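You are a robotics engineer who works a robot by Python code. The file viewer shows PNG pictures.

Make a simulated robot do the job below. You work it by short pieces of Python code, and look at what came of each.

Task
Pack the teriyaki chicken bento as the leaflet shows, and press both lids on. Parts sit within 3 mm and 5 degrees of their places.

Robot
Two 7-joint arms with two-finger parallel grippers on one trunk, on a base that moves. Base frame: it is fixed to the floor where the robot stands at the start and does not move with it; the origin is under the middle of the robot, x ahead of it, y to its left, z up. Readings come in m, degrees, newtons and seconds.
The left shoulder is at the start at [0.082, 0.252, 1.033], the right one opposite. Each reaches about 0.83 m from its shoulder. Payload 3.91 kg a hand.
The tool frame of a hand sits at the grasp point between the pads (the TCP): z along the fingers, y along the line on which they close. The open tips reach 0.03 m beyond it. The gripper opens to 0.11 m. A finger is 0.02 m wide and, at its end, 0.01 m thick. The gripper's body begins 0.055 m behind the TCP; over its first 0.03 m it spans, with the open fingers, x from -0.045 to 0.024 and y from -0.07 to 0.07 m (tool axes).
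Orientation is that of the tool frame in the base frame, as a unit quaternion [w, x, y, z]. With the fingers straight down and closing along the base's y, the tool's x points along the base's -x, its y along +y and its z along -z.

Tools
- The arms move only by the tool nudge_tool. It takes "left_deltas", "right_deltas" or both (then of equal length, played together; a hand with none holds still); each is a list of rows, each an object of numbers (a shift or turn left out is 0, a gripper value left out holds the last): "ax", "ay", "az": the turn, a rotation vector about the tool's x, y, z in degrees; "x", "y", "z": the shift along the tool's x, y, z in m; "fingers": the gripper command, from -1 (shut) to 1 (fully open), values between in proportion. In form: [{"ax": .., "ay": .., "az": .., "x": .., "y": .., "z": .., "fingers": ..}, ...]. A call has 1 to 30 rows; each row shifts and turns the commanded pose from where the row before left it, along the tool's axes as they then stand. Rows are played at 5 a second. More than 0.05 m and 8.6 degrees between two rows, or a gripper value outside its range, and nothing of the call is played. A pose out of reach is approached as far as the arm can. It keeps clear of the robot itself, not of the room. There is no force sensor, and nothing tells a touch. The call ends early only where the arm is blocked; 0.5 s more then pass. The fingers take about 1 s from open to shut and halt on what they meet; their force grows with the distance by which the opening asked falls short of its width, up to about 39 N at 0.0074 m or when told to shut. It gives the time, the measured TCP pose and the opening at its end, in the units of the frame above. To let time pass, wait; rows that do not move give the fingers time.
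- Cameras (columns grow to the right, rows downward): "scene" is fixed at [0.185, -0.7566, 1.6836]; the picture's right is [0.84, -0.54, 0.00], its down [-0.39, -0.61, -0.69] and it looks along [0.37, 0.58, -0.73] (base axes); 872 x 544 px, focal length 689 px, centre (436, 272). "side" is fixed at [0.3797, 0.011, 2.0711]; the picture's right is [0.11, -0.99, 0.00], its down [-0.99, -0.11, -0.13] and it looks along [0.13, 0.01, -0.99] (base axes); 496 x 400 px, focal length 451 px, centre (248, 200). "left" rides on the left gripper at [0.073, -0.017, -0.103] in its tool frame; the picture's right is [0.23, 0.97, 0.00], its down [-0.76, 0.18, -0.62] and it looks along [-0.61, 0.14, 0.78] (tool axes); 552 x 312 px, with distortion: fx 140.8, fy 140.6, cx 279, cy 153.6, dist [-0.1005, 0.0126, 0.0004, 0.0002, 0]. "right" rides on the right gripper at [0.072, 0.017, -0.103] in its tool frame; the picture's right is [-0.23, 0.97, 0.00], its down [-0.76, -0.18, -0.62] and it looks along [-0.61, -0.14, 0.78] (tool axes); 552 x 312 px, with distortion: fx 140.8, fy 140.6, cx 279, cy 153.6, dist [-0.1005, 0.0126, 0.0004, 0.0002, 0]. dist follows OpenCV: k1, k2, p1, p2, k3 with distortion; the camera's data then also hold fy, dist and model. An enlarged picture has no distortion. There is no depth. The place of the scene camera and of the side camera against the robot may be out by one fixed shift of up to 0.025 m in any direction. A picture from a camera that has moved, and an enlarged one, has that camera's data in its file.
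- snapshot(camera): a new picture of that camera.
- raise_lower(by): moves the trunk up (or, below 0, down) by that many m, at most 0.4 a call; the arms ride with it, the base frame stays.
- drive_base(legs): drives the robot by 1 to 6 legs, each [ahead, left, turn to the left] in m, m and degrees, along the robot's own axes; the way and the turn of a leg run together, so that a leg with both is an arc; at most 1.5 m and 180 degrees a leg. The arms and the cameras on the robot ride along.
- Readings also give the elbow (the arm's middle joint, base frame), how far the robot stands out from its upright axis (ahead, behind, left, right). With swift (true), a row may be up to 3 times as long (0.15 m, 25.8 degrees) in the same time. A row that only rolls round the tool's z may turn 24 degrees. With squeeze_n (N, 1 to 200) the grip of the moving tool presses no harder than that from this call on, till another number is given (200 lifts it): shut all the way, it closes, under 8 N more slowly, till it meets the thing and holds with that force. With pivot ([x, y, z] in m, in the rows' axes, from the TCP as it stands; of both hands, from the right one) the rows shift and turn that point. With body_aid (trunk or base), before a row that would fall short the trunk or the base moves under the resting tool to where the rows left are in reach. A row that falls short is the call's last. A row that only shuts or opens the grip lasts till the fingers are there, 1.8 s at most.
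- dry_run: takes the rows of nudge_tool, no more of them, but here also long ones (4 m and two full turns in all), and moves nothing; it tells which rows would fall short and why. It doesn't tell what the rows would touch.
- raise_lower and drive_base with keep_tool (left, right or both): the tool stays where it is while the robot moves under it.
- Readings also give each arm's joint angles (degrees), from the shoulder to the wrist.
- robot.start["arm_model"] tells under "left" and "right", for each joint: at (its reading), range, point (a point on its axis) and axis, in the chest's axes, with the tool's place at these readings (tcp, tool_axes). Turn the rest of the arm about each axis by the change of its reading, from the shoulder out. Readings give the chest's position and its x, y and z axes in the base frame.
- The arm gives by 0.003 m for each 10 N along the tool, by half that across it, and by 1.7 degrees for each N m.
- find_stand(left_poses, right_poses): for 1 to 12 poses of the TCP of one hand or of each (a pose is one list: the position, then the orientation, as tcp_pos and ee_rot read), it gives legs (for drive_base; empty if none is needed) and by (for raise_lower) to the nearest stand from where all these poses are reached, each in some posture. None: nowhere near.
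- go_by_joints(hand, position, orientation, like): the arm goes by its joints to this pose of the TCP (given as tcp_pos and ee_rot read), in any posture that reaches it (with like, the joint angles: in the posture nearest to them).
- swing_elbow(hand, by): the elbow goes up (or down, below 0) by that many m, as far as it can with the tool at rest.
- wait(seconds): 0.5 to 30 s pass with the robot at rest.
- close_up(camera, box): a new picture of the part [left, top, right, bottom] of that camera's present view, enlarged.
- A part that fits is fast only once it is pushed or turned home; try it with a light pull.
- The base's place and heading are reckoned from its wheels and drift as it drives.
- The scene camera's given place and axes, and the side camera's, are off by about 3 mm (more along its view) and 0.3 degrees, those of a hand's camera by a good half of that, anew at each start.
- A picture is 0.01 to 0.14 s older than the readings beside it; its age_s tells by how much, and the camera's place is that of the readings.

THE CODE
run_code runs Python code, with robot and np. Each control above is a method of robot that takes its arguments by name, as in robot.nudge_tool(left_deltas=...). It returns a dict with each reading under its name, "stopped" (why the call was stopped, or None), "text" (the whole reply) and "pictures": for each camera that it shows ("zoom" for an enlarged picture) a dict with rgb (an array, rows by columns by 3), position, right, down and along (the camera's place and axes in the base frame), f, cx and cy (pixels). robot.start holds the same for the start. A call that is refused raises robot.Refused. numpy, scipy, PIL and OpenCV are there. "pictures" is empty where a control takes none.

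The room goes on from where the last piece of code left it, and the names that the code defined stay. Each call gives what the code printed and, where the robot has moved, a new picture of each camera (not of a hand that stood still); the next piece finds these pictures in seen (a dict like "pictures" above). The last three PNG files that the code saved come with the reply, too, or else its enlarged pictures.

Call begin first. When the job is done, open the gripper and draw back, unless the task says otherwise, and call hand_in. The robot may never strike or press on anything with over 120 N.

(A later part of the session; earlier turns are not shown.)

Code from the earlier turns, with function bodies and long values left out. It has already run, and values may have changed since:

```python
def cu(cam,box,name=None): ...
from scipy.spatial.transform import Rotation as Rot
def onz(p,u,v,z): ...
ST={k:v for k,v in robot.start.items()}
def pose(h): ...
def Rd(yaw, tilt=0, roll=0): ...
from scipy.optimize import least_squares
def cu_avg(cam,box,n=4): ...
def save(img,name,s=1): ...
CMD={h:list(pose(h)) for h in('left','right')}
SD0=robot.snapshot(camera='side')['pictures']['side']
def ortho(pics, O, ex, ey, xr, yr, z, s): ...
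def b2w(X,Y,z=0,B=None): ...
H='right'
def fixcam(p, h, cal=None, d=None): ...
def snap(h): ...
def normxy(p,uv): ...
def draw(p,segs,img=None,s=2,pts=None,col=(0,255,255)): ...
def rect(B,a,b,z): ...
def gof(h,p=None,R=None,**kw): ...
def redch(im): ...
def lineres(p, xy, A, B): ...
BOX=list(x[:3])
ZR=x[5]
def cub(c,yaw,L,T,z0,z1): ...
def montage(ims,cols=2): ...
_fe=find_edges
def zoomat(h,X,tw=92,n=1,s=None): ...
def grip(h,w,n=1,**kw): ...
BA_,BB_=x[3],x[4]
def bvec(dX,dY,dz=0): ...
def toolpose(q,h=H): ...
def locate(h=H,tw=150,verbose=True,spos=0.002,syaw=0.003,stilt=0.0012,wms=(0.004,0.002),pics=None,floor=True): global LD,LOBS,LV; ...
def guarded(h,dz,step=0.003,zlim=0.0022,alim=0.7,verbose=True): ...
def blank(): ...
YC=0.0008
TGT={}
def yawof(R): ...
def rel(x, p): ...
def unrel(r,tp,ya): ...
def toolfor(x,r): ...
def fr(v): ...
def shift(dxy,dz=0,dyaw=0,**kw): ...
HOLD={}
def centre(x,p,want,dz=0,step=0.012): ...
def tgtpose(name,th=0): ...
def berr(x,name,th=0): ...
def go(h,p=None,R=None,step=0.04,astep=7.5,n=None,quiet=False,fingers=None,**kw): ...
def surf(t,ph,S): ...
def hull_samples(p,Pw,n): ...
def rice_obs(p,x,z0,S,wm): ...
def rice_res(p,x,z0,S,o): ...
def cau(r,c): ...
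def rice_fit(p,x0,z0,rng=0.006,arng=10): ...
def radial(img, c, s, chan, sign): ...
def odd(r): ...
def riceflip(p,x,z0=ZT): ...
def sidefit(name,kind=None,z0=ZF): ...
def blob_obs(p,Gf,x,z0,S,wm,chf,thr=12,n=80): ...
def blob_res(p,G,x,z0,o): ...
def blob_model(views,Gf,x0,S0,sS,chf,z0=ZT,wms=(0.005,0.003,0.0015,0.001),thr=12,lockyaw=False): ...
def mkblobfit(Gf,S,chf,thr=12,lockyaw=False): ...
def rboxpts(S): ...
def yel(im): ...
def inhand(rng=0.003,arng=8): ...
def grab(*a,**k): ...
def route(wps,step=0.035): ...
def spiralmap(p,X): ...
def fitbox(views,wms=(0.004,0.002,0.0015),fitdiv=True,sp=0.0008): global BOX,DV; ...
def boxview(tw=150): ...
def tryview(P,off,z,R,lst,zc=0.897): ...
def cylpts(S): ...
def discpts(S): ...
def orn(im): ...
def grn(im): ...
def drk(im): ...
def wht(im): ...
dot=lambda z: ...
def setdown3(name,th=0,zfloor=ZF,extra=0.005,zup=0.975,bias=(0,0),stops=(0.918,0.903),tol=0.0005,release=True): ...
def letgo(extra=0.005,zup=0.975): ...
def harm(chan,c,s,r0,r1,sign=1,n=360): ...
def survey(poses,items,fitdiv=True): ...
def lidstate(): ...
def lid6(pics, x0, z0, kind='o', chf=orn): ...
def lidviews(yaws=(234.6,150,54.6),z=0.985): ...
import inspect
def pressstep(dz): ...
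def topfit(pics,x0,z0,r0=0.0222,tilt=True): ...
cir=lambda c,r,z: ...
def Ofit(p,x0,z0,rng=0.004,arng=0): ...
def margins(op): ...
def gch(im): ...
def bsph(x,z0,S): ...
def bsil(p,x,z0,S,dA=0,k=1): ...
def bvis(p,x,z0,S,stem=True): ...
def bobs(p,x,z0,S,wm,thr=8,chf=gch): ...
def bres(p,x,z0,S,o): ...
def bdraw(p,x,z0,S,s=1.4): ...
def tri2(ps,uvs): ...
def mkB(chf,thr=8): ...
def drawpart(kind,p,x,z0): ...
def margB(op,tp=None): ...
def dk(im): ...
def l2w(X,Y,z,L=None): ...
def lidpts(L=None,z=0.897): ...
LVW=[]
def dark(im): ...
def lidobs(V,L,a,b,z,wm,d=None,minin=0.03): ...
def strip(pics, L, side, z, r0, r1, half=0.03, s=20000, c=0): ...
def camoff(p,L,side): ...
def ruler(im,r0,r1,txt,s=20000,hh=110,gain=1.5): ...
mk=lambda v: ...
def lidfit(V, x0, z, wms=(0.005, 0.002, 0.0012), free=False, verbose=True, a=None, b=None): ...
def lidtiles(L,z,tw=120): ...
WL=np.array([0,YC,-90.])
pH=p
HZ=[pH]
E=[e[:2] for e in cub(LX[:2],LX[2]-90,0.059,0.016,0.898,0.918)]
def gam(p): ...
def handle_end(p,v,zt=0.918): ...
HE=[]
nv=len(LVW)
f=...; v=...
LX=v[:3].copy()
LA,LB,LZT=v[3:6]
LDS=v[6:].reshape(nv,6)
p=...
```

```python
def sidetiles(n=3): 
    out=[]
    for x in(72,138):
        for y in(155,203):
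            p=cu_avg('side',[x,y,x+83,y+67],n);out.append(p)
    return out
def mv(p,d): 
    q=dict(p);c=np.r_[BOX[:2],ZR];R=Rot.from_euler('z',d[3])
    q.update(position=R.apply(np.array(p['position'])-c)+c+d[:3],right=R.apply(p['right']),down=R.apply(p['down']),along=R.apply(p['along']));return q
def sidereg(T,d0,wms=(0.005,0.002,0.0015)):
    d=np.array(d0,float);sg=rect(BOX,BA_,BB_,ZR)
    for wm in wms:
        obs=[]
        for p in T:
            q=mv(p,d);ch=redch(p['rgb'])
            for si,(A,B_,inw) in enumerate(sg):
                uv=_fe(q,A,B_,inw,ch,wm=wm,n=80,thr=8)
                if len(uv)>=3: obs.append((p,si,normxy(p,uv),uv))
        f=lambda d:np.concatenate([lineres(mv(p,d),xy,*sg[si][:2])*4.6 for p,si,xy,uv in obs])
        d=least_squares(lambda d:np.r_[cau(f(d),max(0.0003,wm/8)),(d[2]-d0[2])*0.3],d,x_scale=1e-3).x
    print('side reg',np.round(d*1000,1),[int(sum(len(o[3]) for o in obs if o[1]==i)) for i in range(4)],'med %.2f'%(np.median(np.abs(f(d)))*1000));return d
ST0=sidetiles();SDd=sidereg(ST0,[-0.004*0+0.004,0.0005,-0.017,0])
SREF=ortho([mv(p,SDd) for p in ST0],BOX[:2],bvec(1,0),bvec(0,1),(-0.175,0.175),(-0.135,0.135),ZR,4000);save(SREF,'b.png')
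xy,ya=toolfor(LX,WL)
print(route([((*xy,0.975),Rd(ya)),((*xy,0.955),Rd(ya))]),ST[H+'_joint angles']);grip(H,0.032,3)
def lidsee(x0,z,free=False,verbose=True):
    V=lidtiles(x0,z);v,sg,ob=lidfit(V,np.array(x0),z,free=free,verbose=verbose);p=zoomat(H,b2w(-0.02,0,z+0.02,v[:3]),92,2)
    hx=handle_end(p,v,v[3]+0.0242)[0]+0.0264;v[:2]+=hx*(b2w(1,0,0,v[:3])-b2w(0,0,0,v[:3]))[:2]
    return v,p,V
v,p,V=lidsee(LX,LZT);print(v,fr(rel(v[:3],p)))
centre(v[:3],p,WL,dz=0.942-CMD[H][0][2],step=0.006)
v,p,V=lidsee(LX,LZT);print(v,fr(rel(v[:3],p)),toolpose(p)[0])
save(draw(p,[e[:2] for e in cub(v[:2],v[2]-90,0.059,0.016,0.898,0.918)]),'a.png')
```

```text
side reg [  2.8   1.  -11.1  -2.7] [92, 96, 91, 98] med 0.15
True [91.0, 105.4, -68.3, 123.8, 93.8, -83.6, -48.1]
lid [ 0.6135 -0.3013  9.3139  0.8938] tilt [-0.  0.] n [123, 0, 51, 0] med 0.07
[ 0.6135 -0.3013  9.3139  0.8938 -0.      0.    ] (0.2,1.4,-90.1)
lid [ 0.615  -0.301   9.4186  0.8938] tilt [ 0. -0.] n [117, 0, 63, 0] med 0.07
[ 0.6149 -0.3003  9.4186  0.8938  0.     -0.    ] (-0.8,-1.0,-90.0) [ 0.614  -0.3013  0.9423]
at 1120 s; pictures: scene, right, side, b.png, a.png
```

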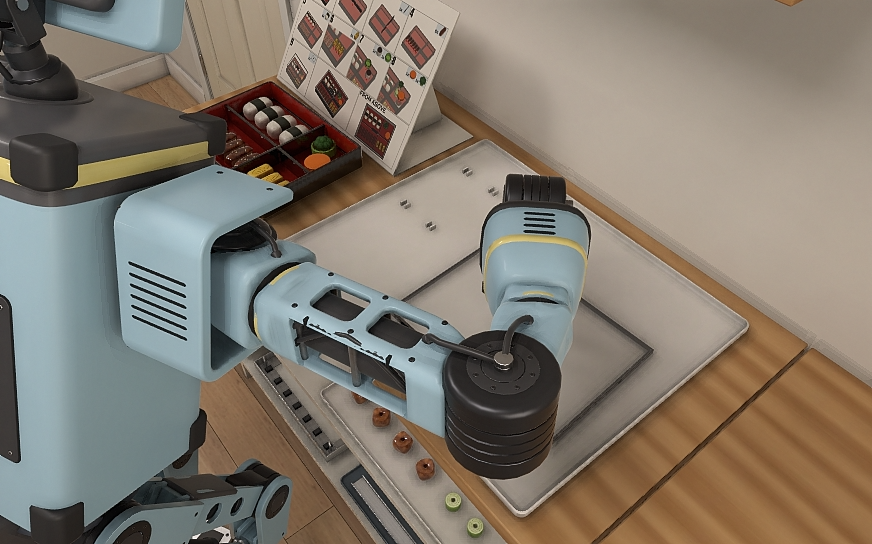

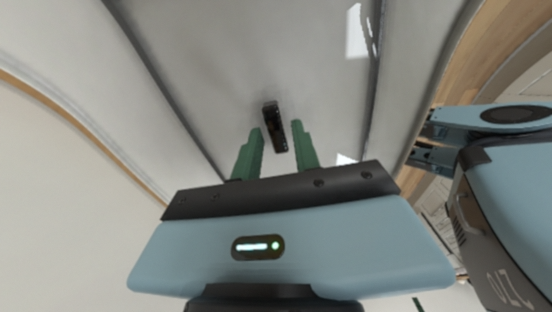

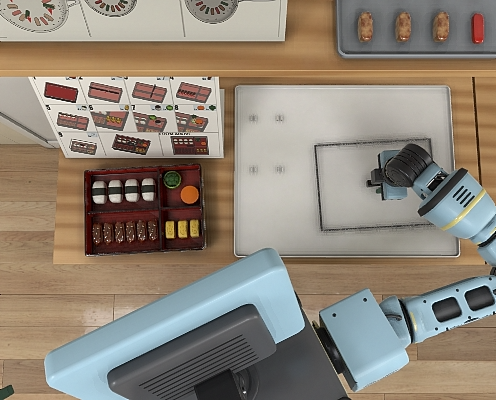

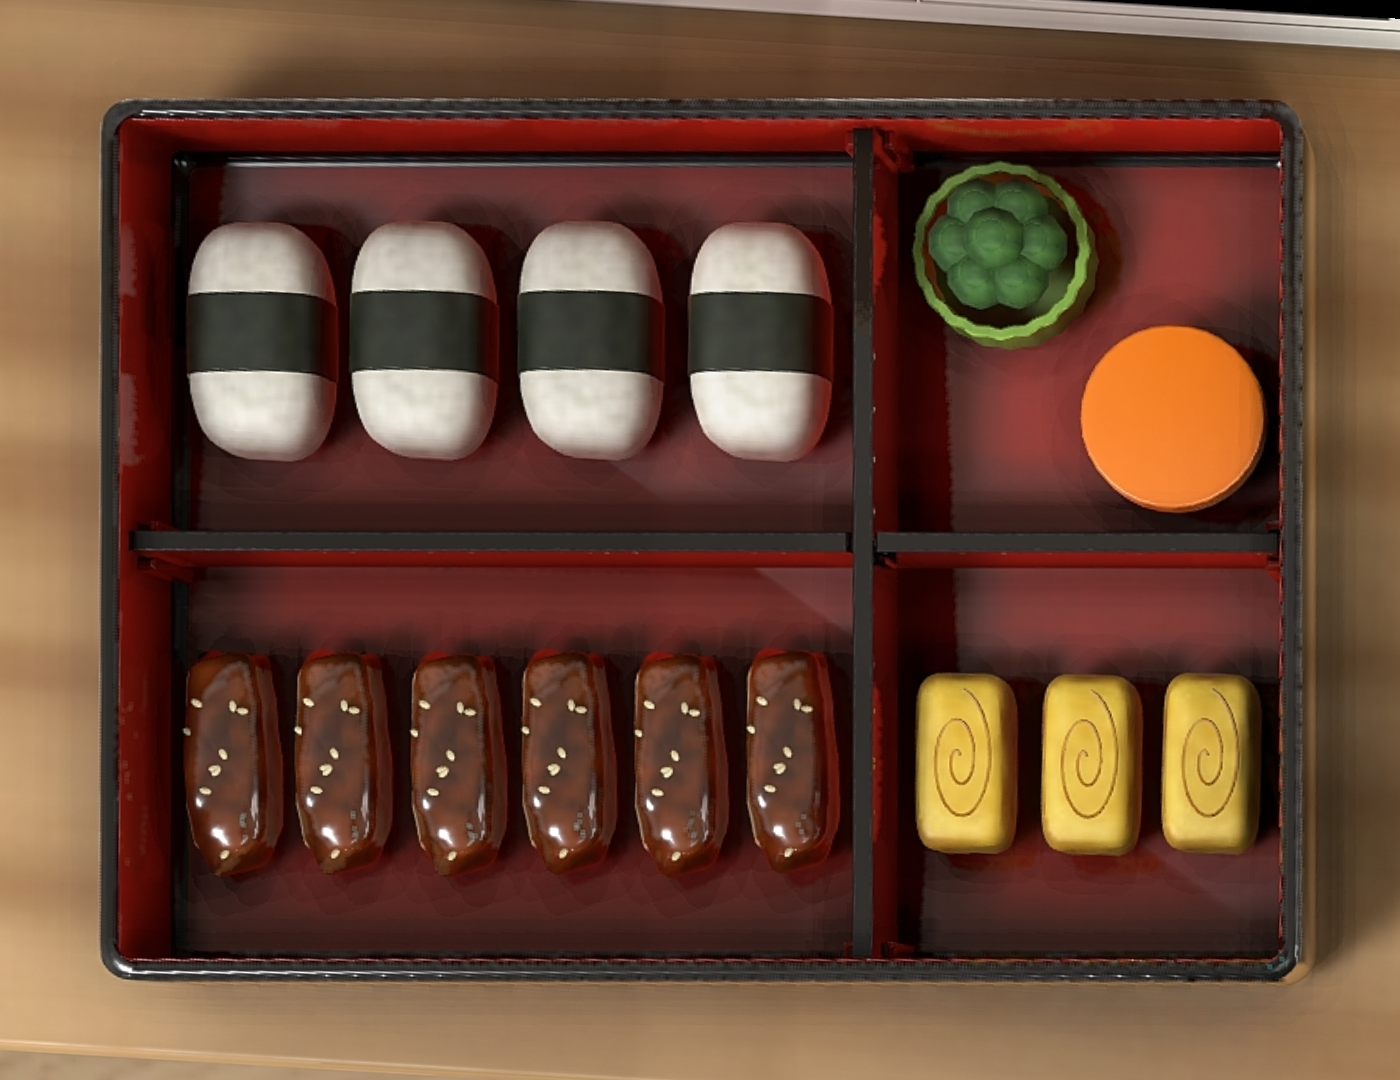

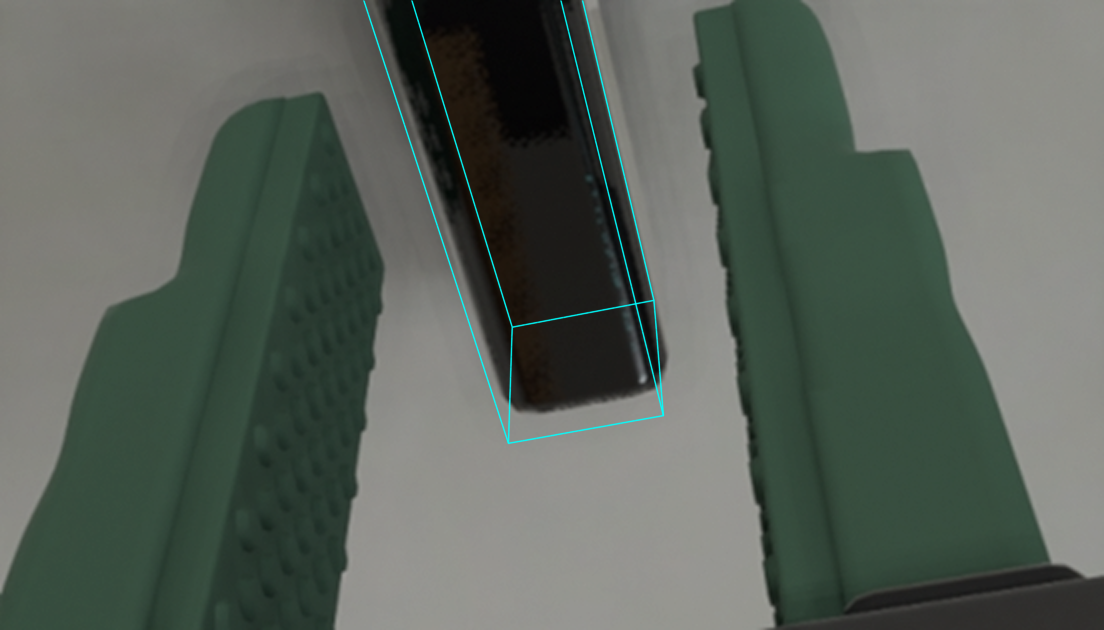

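```python
centre(v[:3],p,WL,dz=-0.004,step=0.004)
ok=guarded(H,0.930-CMD[H][0][2],step=0.003,zlim=0.003)
for i in range(3):
    v,p,V=lidsee(LX,LZT,verbose=False);r=rel(v[:3],p);print(fr(r),toolpose(p)[0])
    if abs(r[0])<0.001 and abs(r[1]-YC)<0.0006: break
    centre(v[:3],p,WL)
print(grip(H,0.020,3,squeeze_n=12))
o=grip(H,0.0,3,squeeze_n=12);print(o)
o=grip(H,0.0,4,squeeze_n=36);print(o)
v,p,V=lidsee(LX,LZT);r=rel(v[:3],p);tp,tR=toolpose(p);print(fr(r),tp,pose(H)[0],CMD[H][0])
v2,_,_=lidsee(LX,LZT,free=True)
HOLD.update(kind='L',r=r,dz=tp[2]-LZT,open=o)
save(p['rgb'],'a.png',1.5)
```

```text
free 935.3:+0.5/0.2 932.7:+0.8/0.2 930.0:+1.8/0.0
(0.5,0.3,-90.0) [ 0.6151 -0.3002  0.9317]
0.0197
0.0179
0.0175
lid [ 0.6158 -0.3009  9.4067  0.8938] tilt [ 0. -0.] n [99, 0, 60, 0] med 0.07
(1.2,0.4,-90.1) [ 0.6161 -0.2999  0.9311] [ 0.6165 -0.3002  0.931 ] [ 0.6166 -0.3003  0.93  ]
lid [ 0.6157 -0.301   9.5438  0.894 ] tilt [0.21 0.02] n [97, 0, 59, 0] med 0.03
at 1126 s; pictures: scene, right, side, a.png
```

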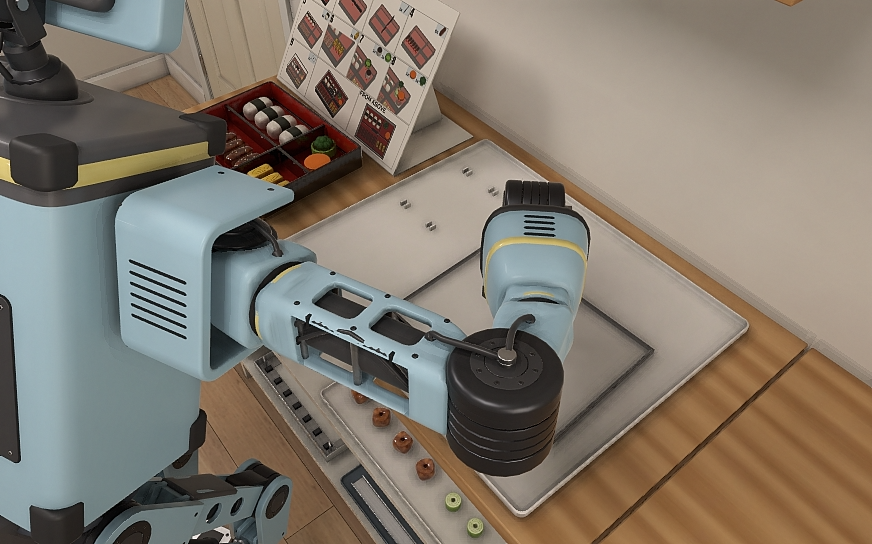

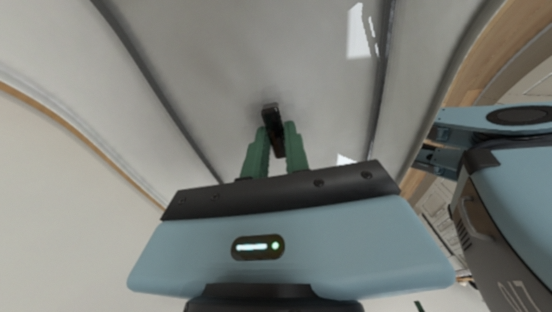

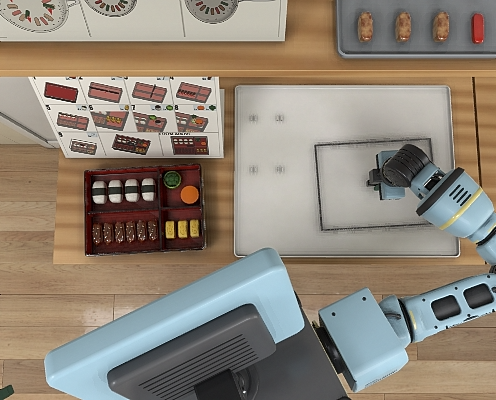

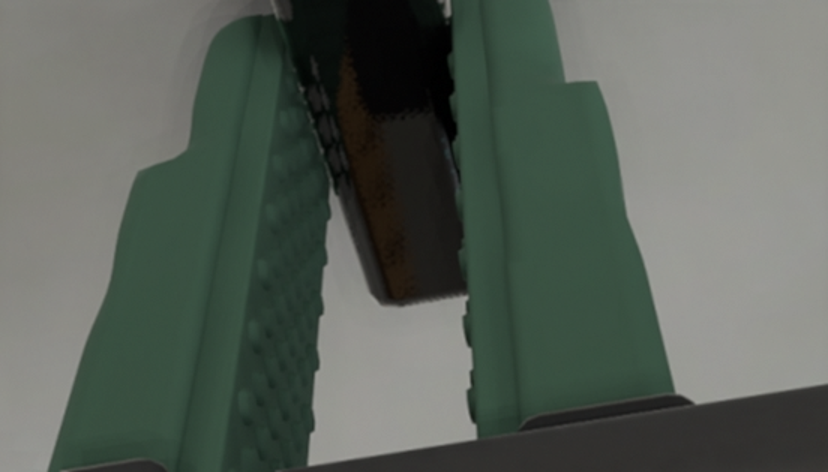

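```python
def lidhand(free=True):
    s=snap(H);tp,tR=toolpose(s);x0=unrel(HOLD['r'],tp,yawof(tR))
    v,p,V=lidsee(x0,tp[2]-HOLD['dz'],free=free);tp,tR=toolpose(p);r=rel(v[:3],p)
    print('  in hand (%.1f,%.1f,%.2f) dz %.4f'%(r[0]*1000,r[1]*1000,r[2],tp[2]-v[3]),'tool tilt',np.round(np.degrees((tR*Rd(yawof(tR)).inv()).as_rotvec()[:2]),2),'open',ST[H+'_opening']);return v,r,V
lidhand()
go(H,CMD[H][0]+[0,0,0.012],step=0.003);lidhand()
gof(H,np.r_[CMD[H][0][:2],0.992],step=0.01);lidhand()
sA=cu('scene',[370,200,690,470]);save(sA['rgb'],'a.png')
```

```text
lid [ 0.6158 -0.3012  9.5464  0.894 ] tilt [0.21 0.03] n [96, 0, 61, 0] med 0.03
  in hand (1.3,0.5,-89.94) dz 0.0371 tool tilt [ 0.15 -0.03] open 0.0175
 right at [ 0.6171 -0.2999  0.9435] err [0.5 0.4 1.5] ang [-0.1 -0.   0.1] open 0.0175 q [ 95 104 -74 123  91 -83 -48]
lid [ 0.6161 -0.3008  9.619   0.9069] tilt [0.19 0.02] n [96, 0, 61, 0] med 0.03
  in hand (1.3,0.5,-89.95) dz 0.0371 tool tilt [ 0.16 -0.03] open 0.0175
 right at [ 0.6162 -0.3005  0.9923] err [-0.4 -0.2  0.3] ang [ 0.  -0.  -0.1] open 0.0175 q [ 97 105 -67 123  96 -91 -48]
lid [ 0.6154 -0.3021  9.5424  0.955 ] tilt [0.08 0.  ] n [96, 0, 60, 0] med 0.02
  in hand (1.4,0.5,-89.96) dz 0.0371 tool tilt [ 0.04 -0.06] open 0.0175
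at 1128 s; pictures: scene, right, side, a.png
```

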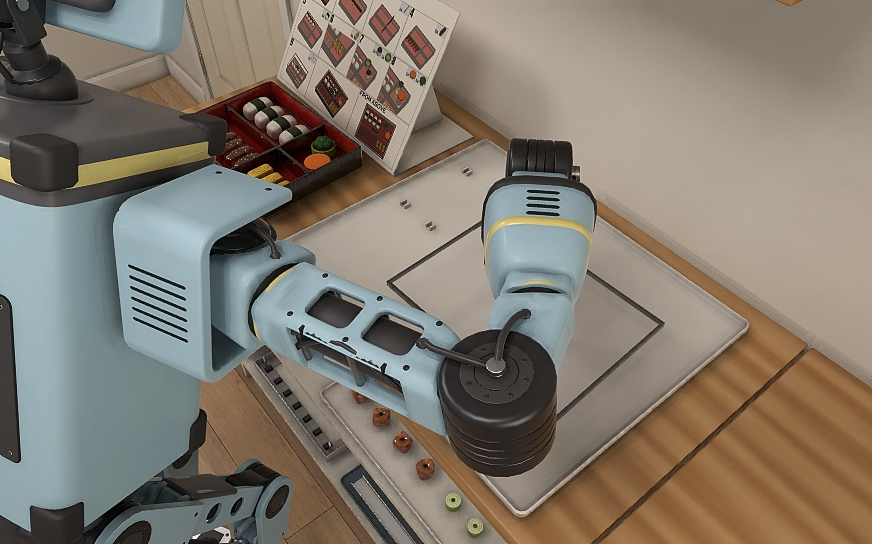

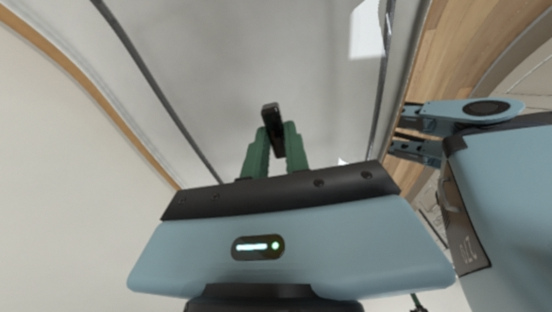

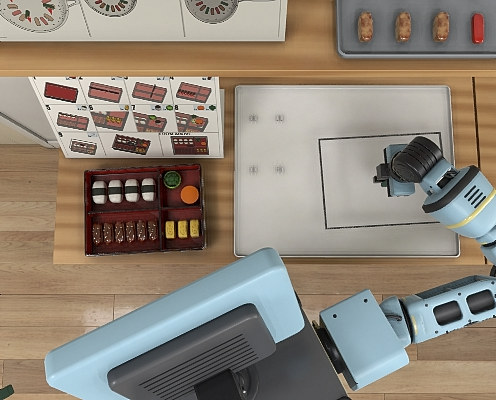

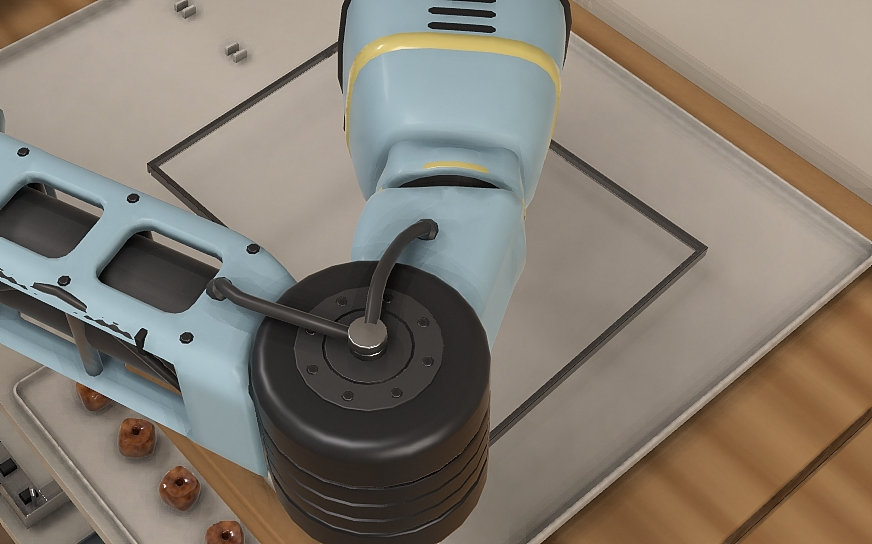

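```python
HOLD['r']=np.array([0.0013,0.0005,-89.95]);HOLD['dz']=0.0371
TGT['L']=(0.,0.)
xy,ya=toolfor(tgtpose('L'),HOLD['r']);R=Rd(ya);print(xy,ya)
wps=[(b2w(0.50,0.015,0.994),R),(b2w(0.40,-0.012,0.994),R),(b2w(0.25,-0.015,0.994),R)]
ok=route(wps,step=0.02);print(ok,ST[H+'_joint angles'],ST.get(H+'_elbow'))
```

```text
[0.4802 0.2903] 99.51762811117607
True [110.9, 42.3, -75.1, 124.6, 93.2, -101.2, 14.7] [0.6036, -0.2503, 1.1223]
at 1134 s; pictures: scene, right, side
```

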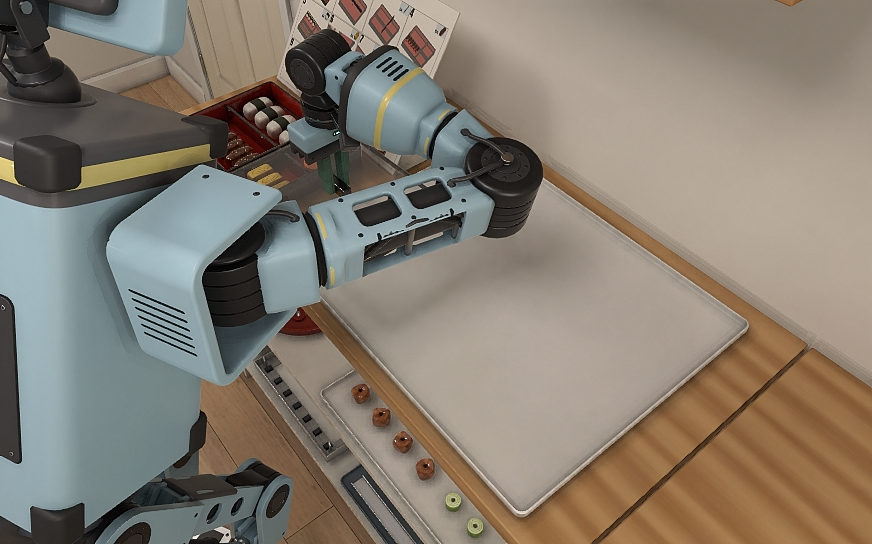

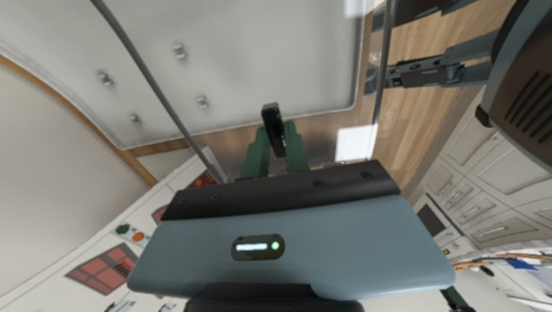

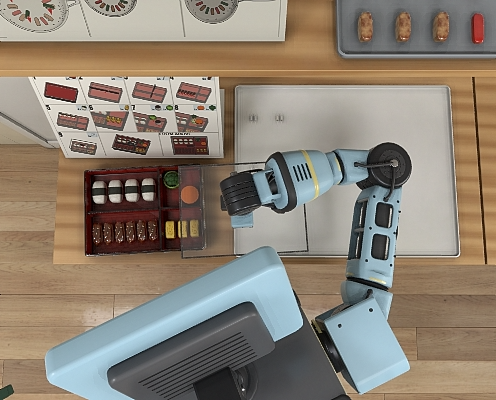

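```python
ok=route([(b2w(0.02,-0.012,0.994),R),((*xy,0.994),R),((*xy,0.984),R)],step=0.015);print(ok,ST[H+'_joint angles'])
def lidside(z,verbose=True,T=None,d=None):
    # lid pose in the box frame from the side camera
    T=sidetiles(2) if T is None else T
    Q=[mv(p,SDd if d is None else d) for p in T];x=np.array(BOX,float)
    for wm in(0.004,0.002,0.0015):
        obs=[]
        for p in Q:
            ch=dark(p['rgb'])
            for si,(A,B_,inw) in enumerate(rect(x,LA,LB,z)):
                if (p['position']-A)@inw<0.02: continue
                uv=_fe(p,A,B_,inw,ch,wm=wm,n=80,thr=10)
                if len(uv)>=3: obs.append((p,si,normxy(p,uv),uv))
        def f(x):
            sg=rect(x,LA,LB,z);return np.concatenate([lineres(p,xy,*sg[si][:2])*4.6 for p,si,xy,uv in obs])
        x=least_squares(lambda x:cau(f(x),max(0.0003,wm/8)),x,x_scale=[1e-3,1e-3,.2]).x
    e=berr(x,'L')
    if verbose: print('side: lid (%.1f,%.1f,%.2f)'%(e[0]*1000,e[1]*1000,e[2]),[int(sum(len(o[3]) for o in obs if o[1]==i)) for i in range(4)],'med %.2f'%(np.median(np.abs(f(x)))*1000))
    return e,Q
def lidaim(**kw):
    tp,tR=locate(**kw);x=unrel(HOLD['r'],tp,yawof(tR));e=berr(x,'L');zt=tp[2]-HOLD['dz']
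    print('hand: lid (%.1f,%.1f,%.2f)'%(e[0]*1000,e[1]*1000,e[2]),'skirt bottom %.4f'%(zt-0.0076),'tilt',np.round(np.degrees((tR*Rd(yawof(tR)).inv()).as_rotvec()[:2]),2),'cmd z %.4f read %.4f'%(CMD[H][0][2],pose(H)[0][2]));return e,zt
e,zt=lidaim();lidhand()
es,Q=lidside(zt)
save(ortho(Q,BOX[:2],bvec(1,0),bvec(0,1),(-0.175,0.175),(-0.135,0.135),zt,4000),'a.png')
```

```text
True [114.0, -1.0, -80.9, 73.3, 85.1, -98.2, 6.3]
locate: d [ 2.1  0.4  0.3  0.1 -0.2 -0.7] n [11, 0, 0, 0, 0, 0, 0, 0] med 0.09
hand: lid (-0.2,0.9,-0.02) skirt bottom 0.9403 tilt [ 0.1  -0.01] cmd z 0.9843 read 0.9845
lid [0.4787 0.2889 9.1504 0.9472] tilt [-0.06  0.01] n [98, 0, 40, 0] med 0.14
  in hand (1.3,0.4,-90.38) dz 0.0376 tool tilt [0.09 0.  ] open 0.0175
side: lid (-0.8,-0.7,-0.17) [45, 0, 0, 96] med 0.04
at 1139 s; pictures: scene, right, side, a.png
```

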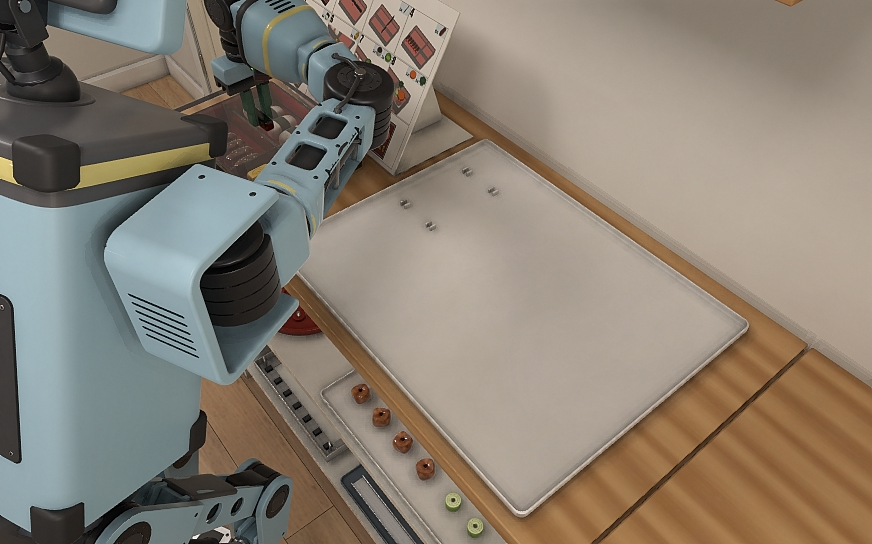

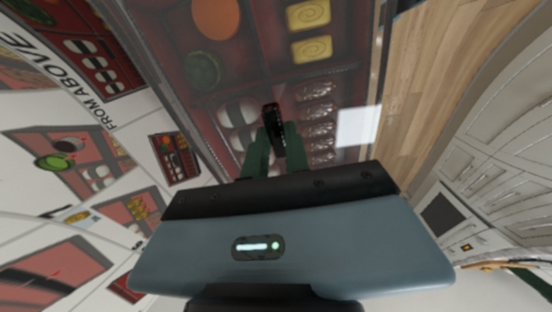

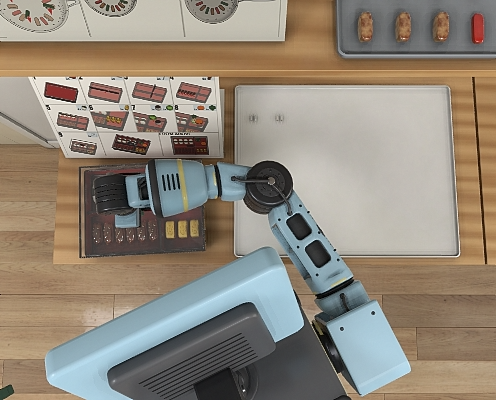

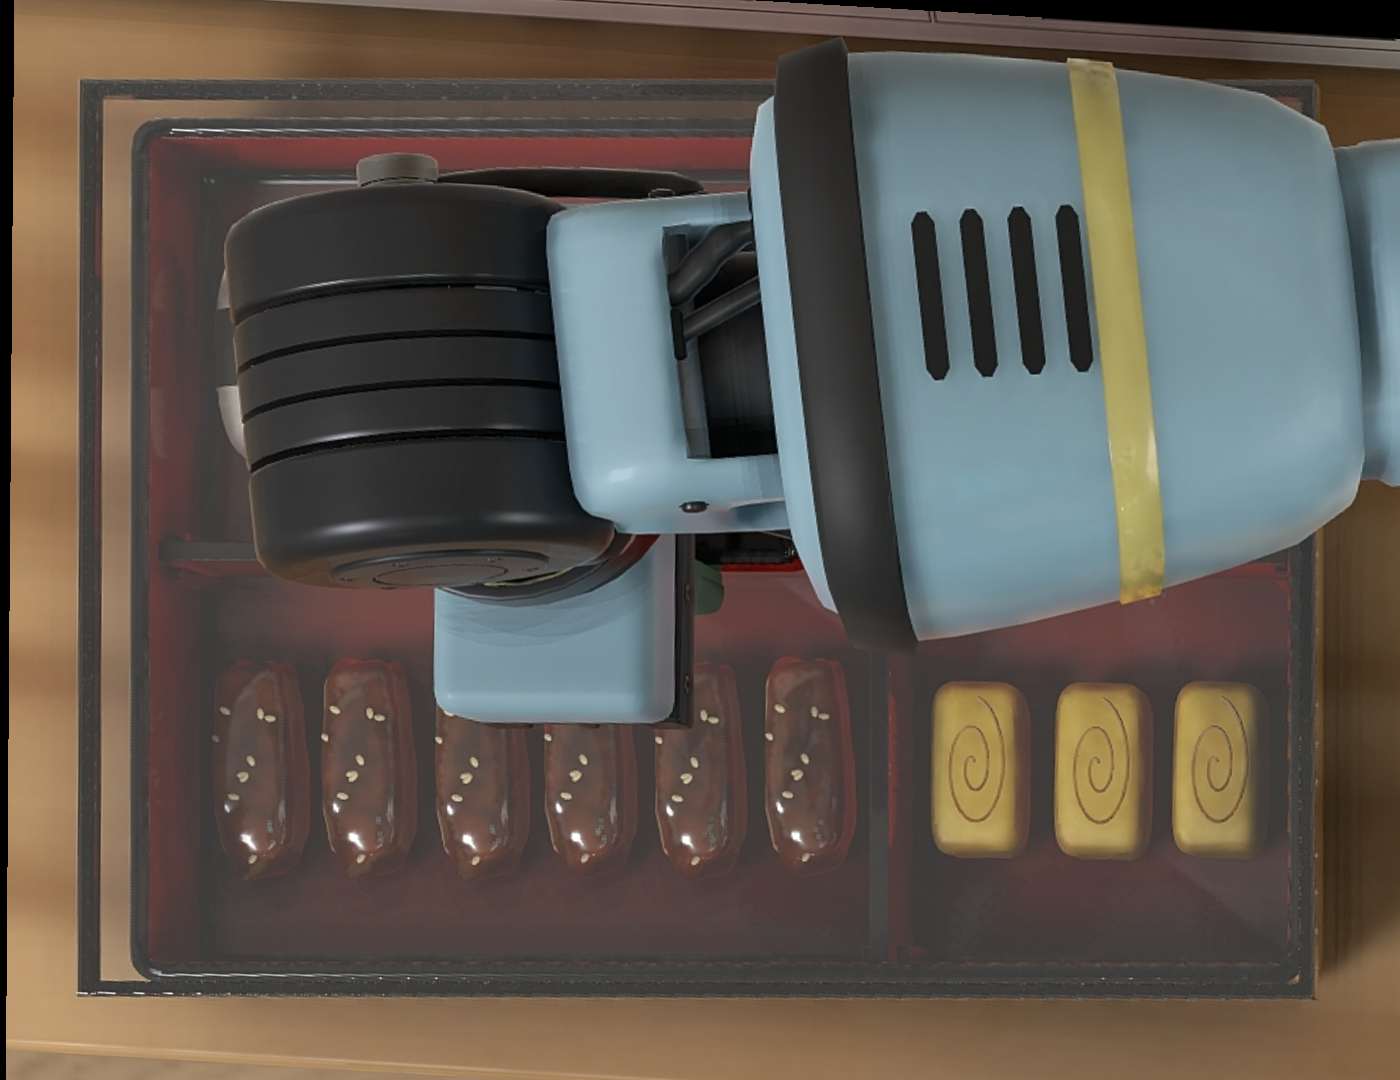

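```python
def lidside(z,verbose=True,T=None,d=None,fitz=False):
    T=sidetiles(2) if T is None else T
    Q=[mv(p,SDd if d is None else d) for p in T];x=np.r_[BOX,z]
    def SG(x):
        top=rect(x[:3],LA,LB,x[3]);bot=rect(x[:3],LA,LB,x[3]-0.0076)
        return [t if (Q[0]['position']-t[0])@t[2]>0 else b for t,b in zip(top,bot)]
    for wm in(0.003,0.002,0.0015):
        obs=[]
        for p in Q:
            g=p['rgb'].astype(np.float32);ch=-(g[...,0]-0.5*g[...,2])
            for si,(A,B_,inw) in enumerate(SG(x)):
                uv=_fe(p,A,B_,inw,ch,wm=wm,n=80,thr=10)
                if len(uv)>=3: obs.append((p,si,normxy(p,uv),uv))
        def f(x,split=False):
            sg=SG(x);L=[lineres(p,xy,*sg[si][:2])*4.6 for p,si,xy,uv in obs]
            if split: return [np.median(np.concatenate([l for l,o in zip(L,obs) if o[1]==i] or [[np.nan]])) for i in range(4)]
            return np.concatenate(L)
        x=least_squares(lambda x:np.r_[cau(f(x),max(0.0004,wm/6)),(x[3]-z)*(0.3 if fitz else 1e3)],x,x_scale=[1e-3,1e-3,.2,1e-3]).x
    e=berr(x[:3],'L')
    if verbose: print('side: lid (%.1f,%.1f,%.2f) z %.4f'%(e[0]*1000,e[1]*1000,e[2],x[3]),[int(sum(len(o[3]) for o in obs if o[1]==i)) for i in range(4)],'res',np.round(np.array(f(x,True))*1000,2))
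    return e,Q
_redch=redch
def redch_t(im): im=im.astype(np.float32);return np.clip(1.8*(im[...,0]-im[...,1]),0,60)
redch=redch_t
shift(np.zeros(2),0.931-(zt-0.0076),step=0.003,quiet=True)
e,zt=lidaim()
es,Q=lidside(zt)
save(ortho(Q,BOX[:2],bvec(1,0),bvec(0,1),(-0.175,0.175),(-0.135,0.135),ZR+0.002,4000),'a.png')
ims=[ruler(strip(LV,np.array(BOX),sd,ZR,0.095,0.131,half=0.008,c=c),0.095,0.131,'side %d c %.2f'%(sd,c),gain=1.5) for sd,c in[(0,-0.08),(2,0.08),(0,-0.03),(2,0.03),(0,0.03),(2,-0.03)]]
save(montage(ims,2),'b.png')
```

```text
locate: d [ 0.4  0.6 -0.2 -0.6 -0.1  1.6] n [53, 0, 27, 0, 37, 0, 0, 0] med 0.07
hand: lid (-1.9,0.2,-0.01) skirt bottom 0.9301 tilt [-0.07 -0.1 ] cmd z 0.9750 read 0.9749
side: lid (-1.4,0.8,-0.13) z 0.9377 [60, 57, 90, 97] res [0.39 0.75 0.11 0.12]
at 1140 s; pictures: scene, right, side, a.png, b.png
```

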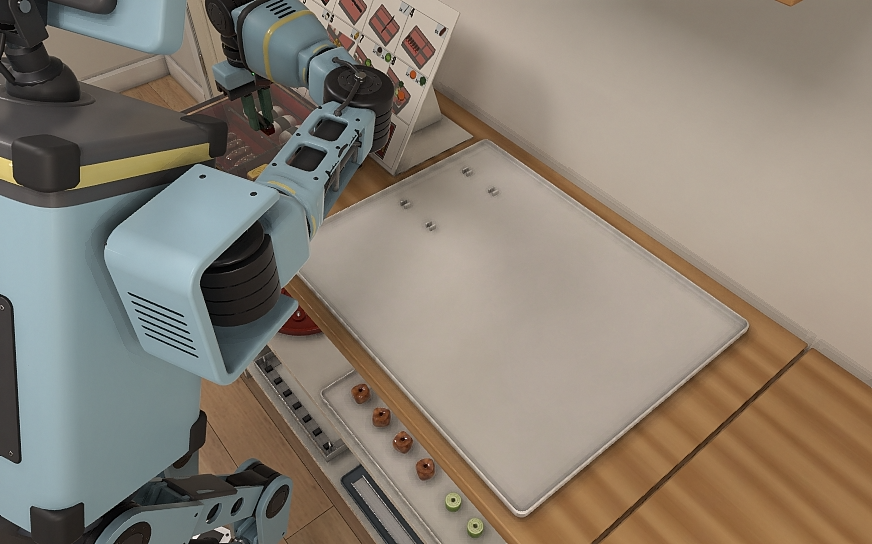

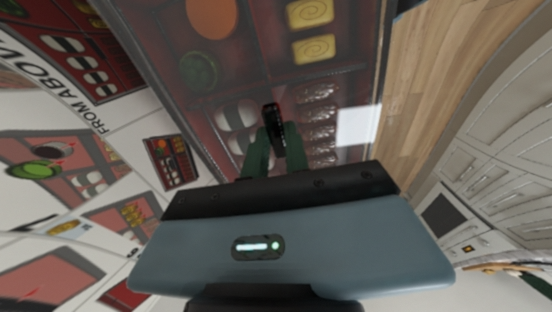

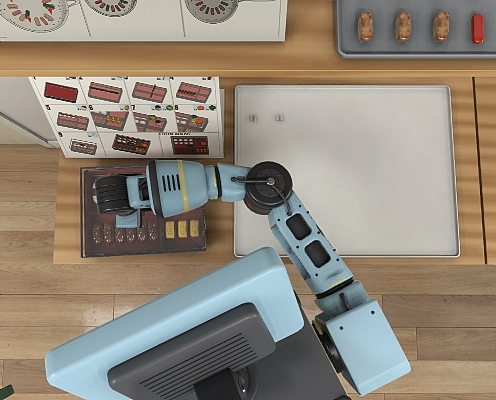

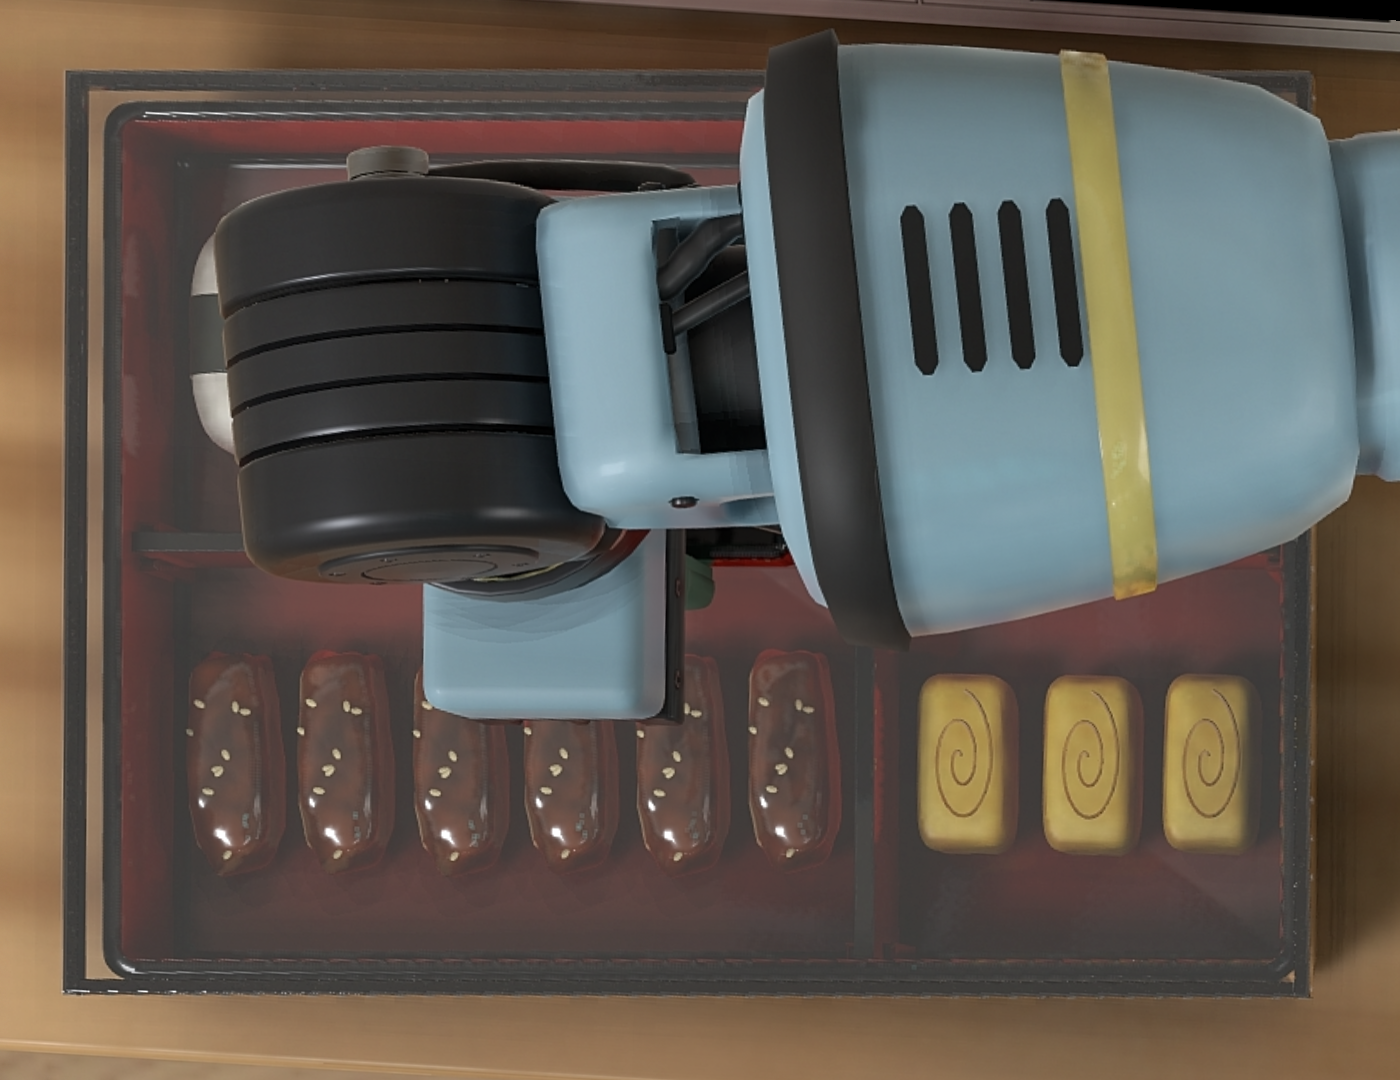

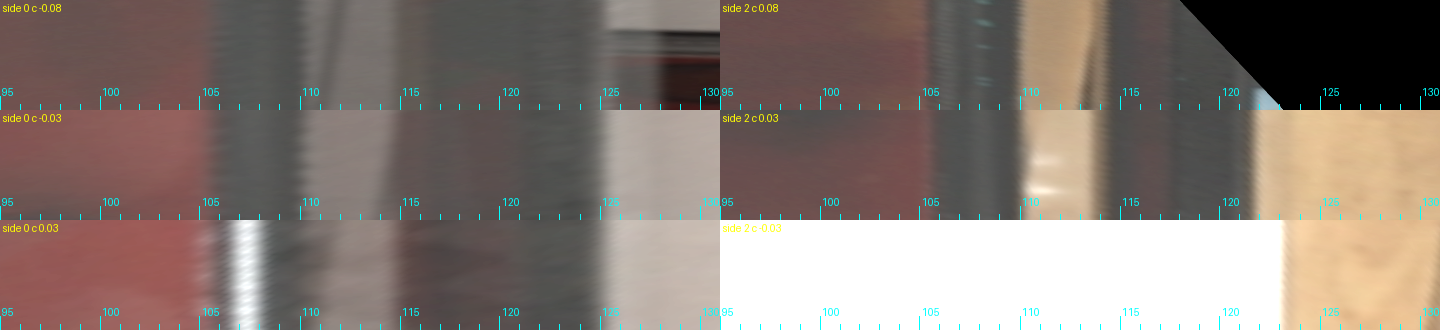

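```python
def both():
    e,zt=lidaim(verbose=False);es,Q=lidside(zt)
    m=np.array([0.4*e[0]+0.6*es[0],0.65*e[1]+0.35*es[1],0.5*(e[2]+es[2])]);print('   => (%.1f,%.1f,%.2f)'%(m[0]*1000,m[1]*1000,m[2]));return m,zt-0.0076,Q
m=np.array([-0.0016,0.0004,-0.07]);zb=zt-0.0076
for i in range(6):
    shift(-bvec(m[0],m[1])[:2]*0.7,min(0,0.9285-zb)*0.8,0,quiet=True)
    m,zb,Q=both()
    if np.abs(m[:2]).max()<0.0003 and zb<0.9292: break
save(ortho(Q,BOX[:2],bvec(1,0),bvec(0,1),(-0.175,0.175),(-0.135,0.135),ZR+0.002,2000),'a.png')
```

```text
hand: lid (-1.8,0.4,0.01) skirt bottom 0.9293 tilt [-0.03  0.  ] cmd z 0.9737 read 0.9749
side: lid (-1.5,0.9,-0.13) z 0.9369 [60, 57, 90, 97] res [0.32 0.65 0.11 0.13]
   => (-1.7,0.6,-0.06)
hand: lid (-0.8,-0.4,0.04) skirt bottom 0.9282 tilt [-0.  0.] cmd z 0.9731 read 0.9736
side: lid (-0.5,0.2,-0.14) z 0.9358 [59, 57, 91, 96] res [0.4  0.73 0.11 0.13]
   => (-0.6,-0.2,-0.05)
hand: lid (-0.8,-0.4,0.02) skirt bottom 0.9282 tilt [-0.01 -0.  ] cmd z 0.9731 read 0.9736
side: lid (-0.3,0.1,-0.14) z 0.9358 [60, 57, 91, 96] res [0.41 0.82 0.11 0.13]
   => (-0.5,-0.2,-0.06)
hand: lid (-0.1,0.7,0.02) skirt bottom 0.9284 tilt [0.   0.02] cmd z 0.9731 read 0.9735
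side: lid (0.1,0.8,-0.14) z 0.9360 [59, 57, 91, 97] res [0.4  0.83 0.11 0.13]
   => (0.0,0.7,-0.06)
hand: lid (-0.1,-0.6,-0.00) skirt bottom 0.9285 tilt [-0.02 -0.01] cmd z 0.9731 read 0.9725
side: lid (0.4,-0.1,-0.13) z 0.9361 [58, 57, 91, 96] res [0.48 0.82 0.12 0.13]
   => (0.2,-0.4,-0.07)
hand: lid (0.6,0.3,0.03) skirt bottom 0.9285 tilt [0.   0.02] cmd z 0.9731 read 0.9742
side: lid (0.8,0.4,-0.13) z 0.9361 [58, 57, 90, 96] res [0.4  0.83 0.12 0.13]
   => (0.7,0.3,-0.05)
at 1143 s; pictures: scene, side, a.png
```

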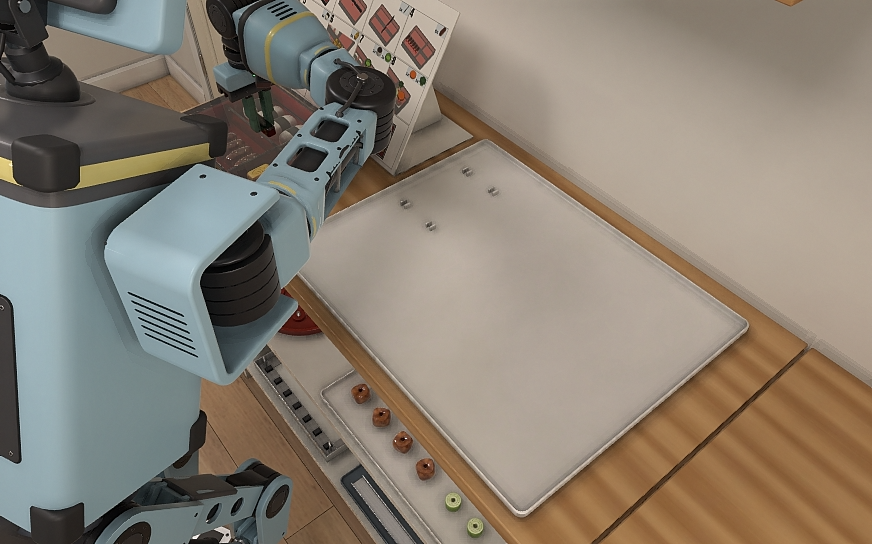

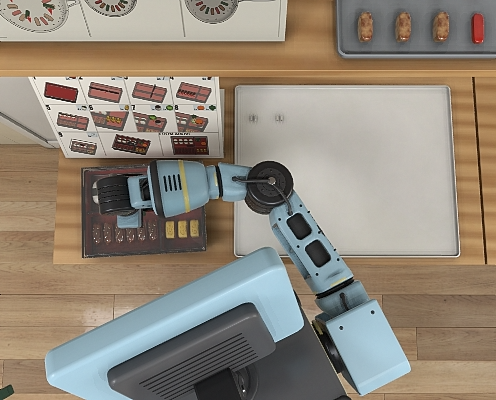

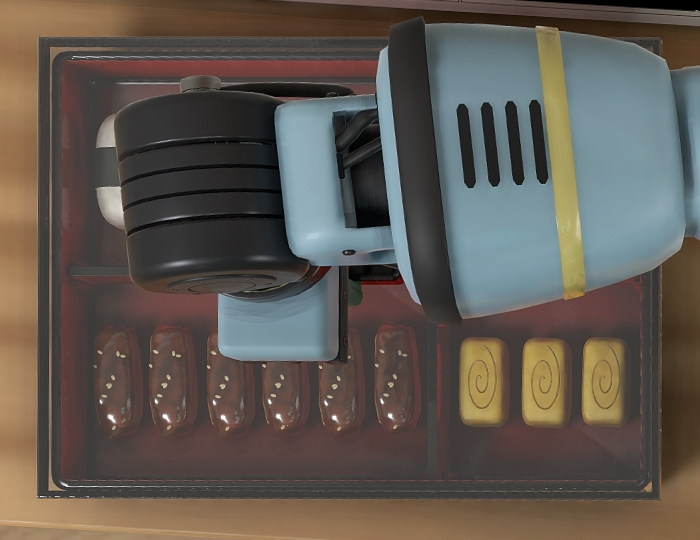

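```python
for i in range(3):
    shift(-bvec(m[0],m[1])[:2]*0.5,0,0,quiet=True)
    m,zb,Q=both()
    if np.abs(m[:2]).max()<0.0004: break
for i in range(3):
    shift(-bvec(m[0],m[1])[:2]*0.3,-0.0015,0,quiet=True)
    m,zb,Q=both()
    if pose(H)[0][2]-CMD[H][0][2]>0.003: break
save(ortho(Q,BOX[:2],bvec(1,0),bvec(0,1),(-0.175,0.175),(-0.135,0.135),ZR+0.002,4000),'a.png')
```

```text
hand: lid (-0.2,-0.5,0.01) skirt bottom 0.9285 tilt [-0.09 -0.01] cmd z 0.9731 read 0.9741
side: lid (0.4,0.0,-0.12) z 0.9361 [59, 57, 91, 96] res [0.4  0.82 0.11 0.13]
   => (0.1,-0.3,-0.06)
hand: lid (0.4,-1.2,-0.00) skirt bottom 0.9276 tilt [-0.08 -0.09] cmd z 0.9716 read 0.9730
side: lid (0.8,-0.6,-0.13) z 0.9352 [57, 57, 90, 96] res [0.41 0.74 0.11 0.13]
   => (0.6,-1.0,-0.07)
hand: lid (-0.4,-0.1,-0.02) skirt bottom 0.9266 tilt [-0.09  0.03] cmd z 0.9701 read 0.9709
side: lid (-0.0,0.4,-0.15) z 0.9342 [59, 57, 91, 96] res [0.41 0.73 0.11 0.13]
   => (-0.2,0.1,-0.08)
hand: lid (-0.5,-0.2,0.01) skirt bottom 0.9245 tilt [-0.03 -0.02] cmd z 0.9686 read 0.9700
side: lid (-0.0,0.3,-0.14) z 0.9321 [59, 57, 90, 96] res [0.57 0.75 0.12 0.13]
   => (-0.2,-0.0,-0.07)
at 1145 s; pictures: scene, right, side, a.png
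```

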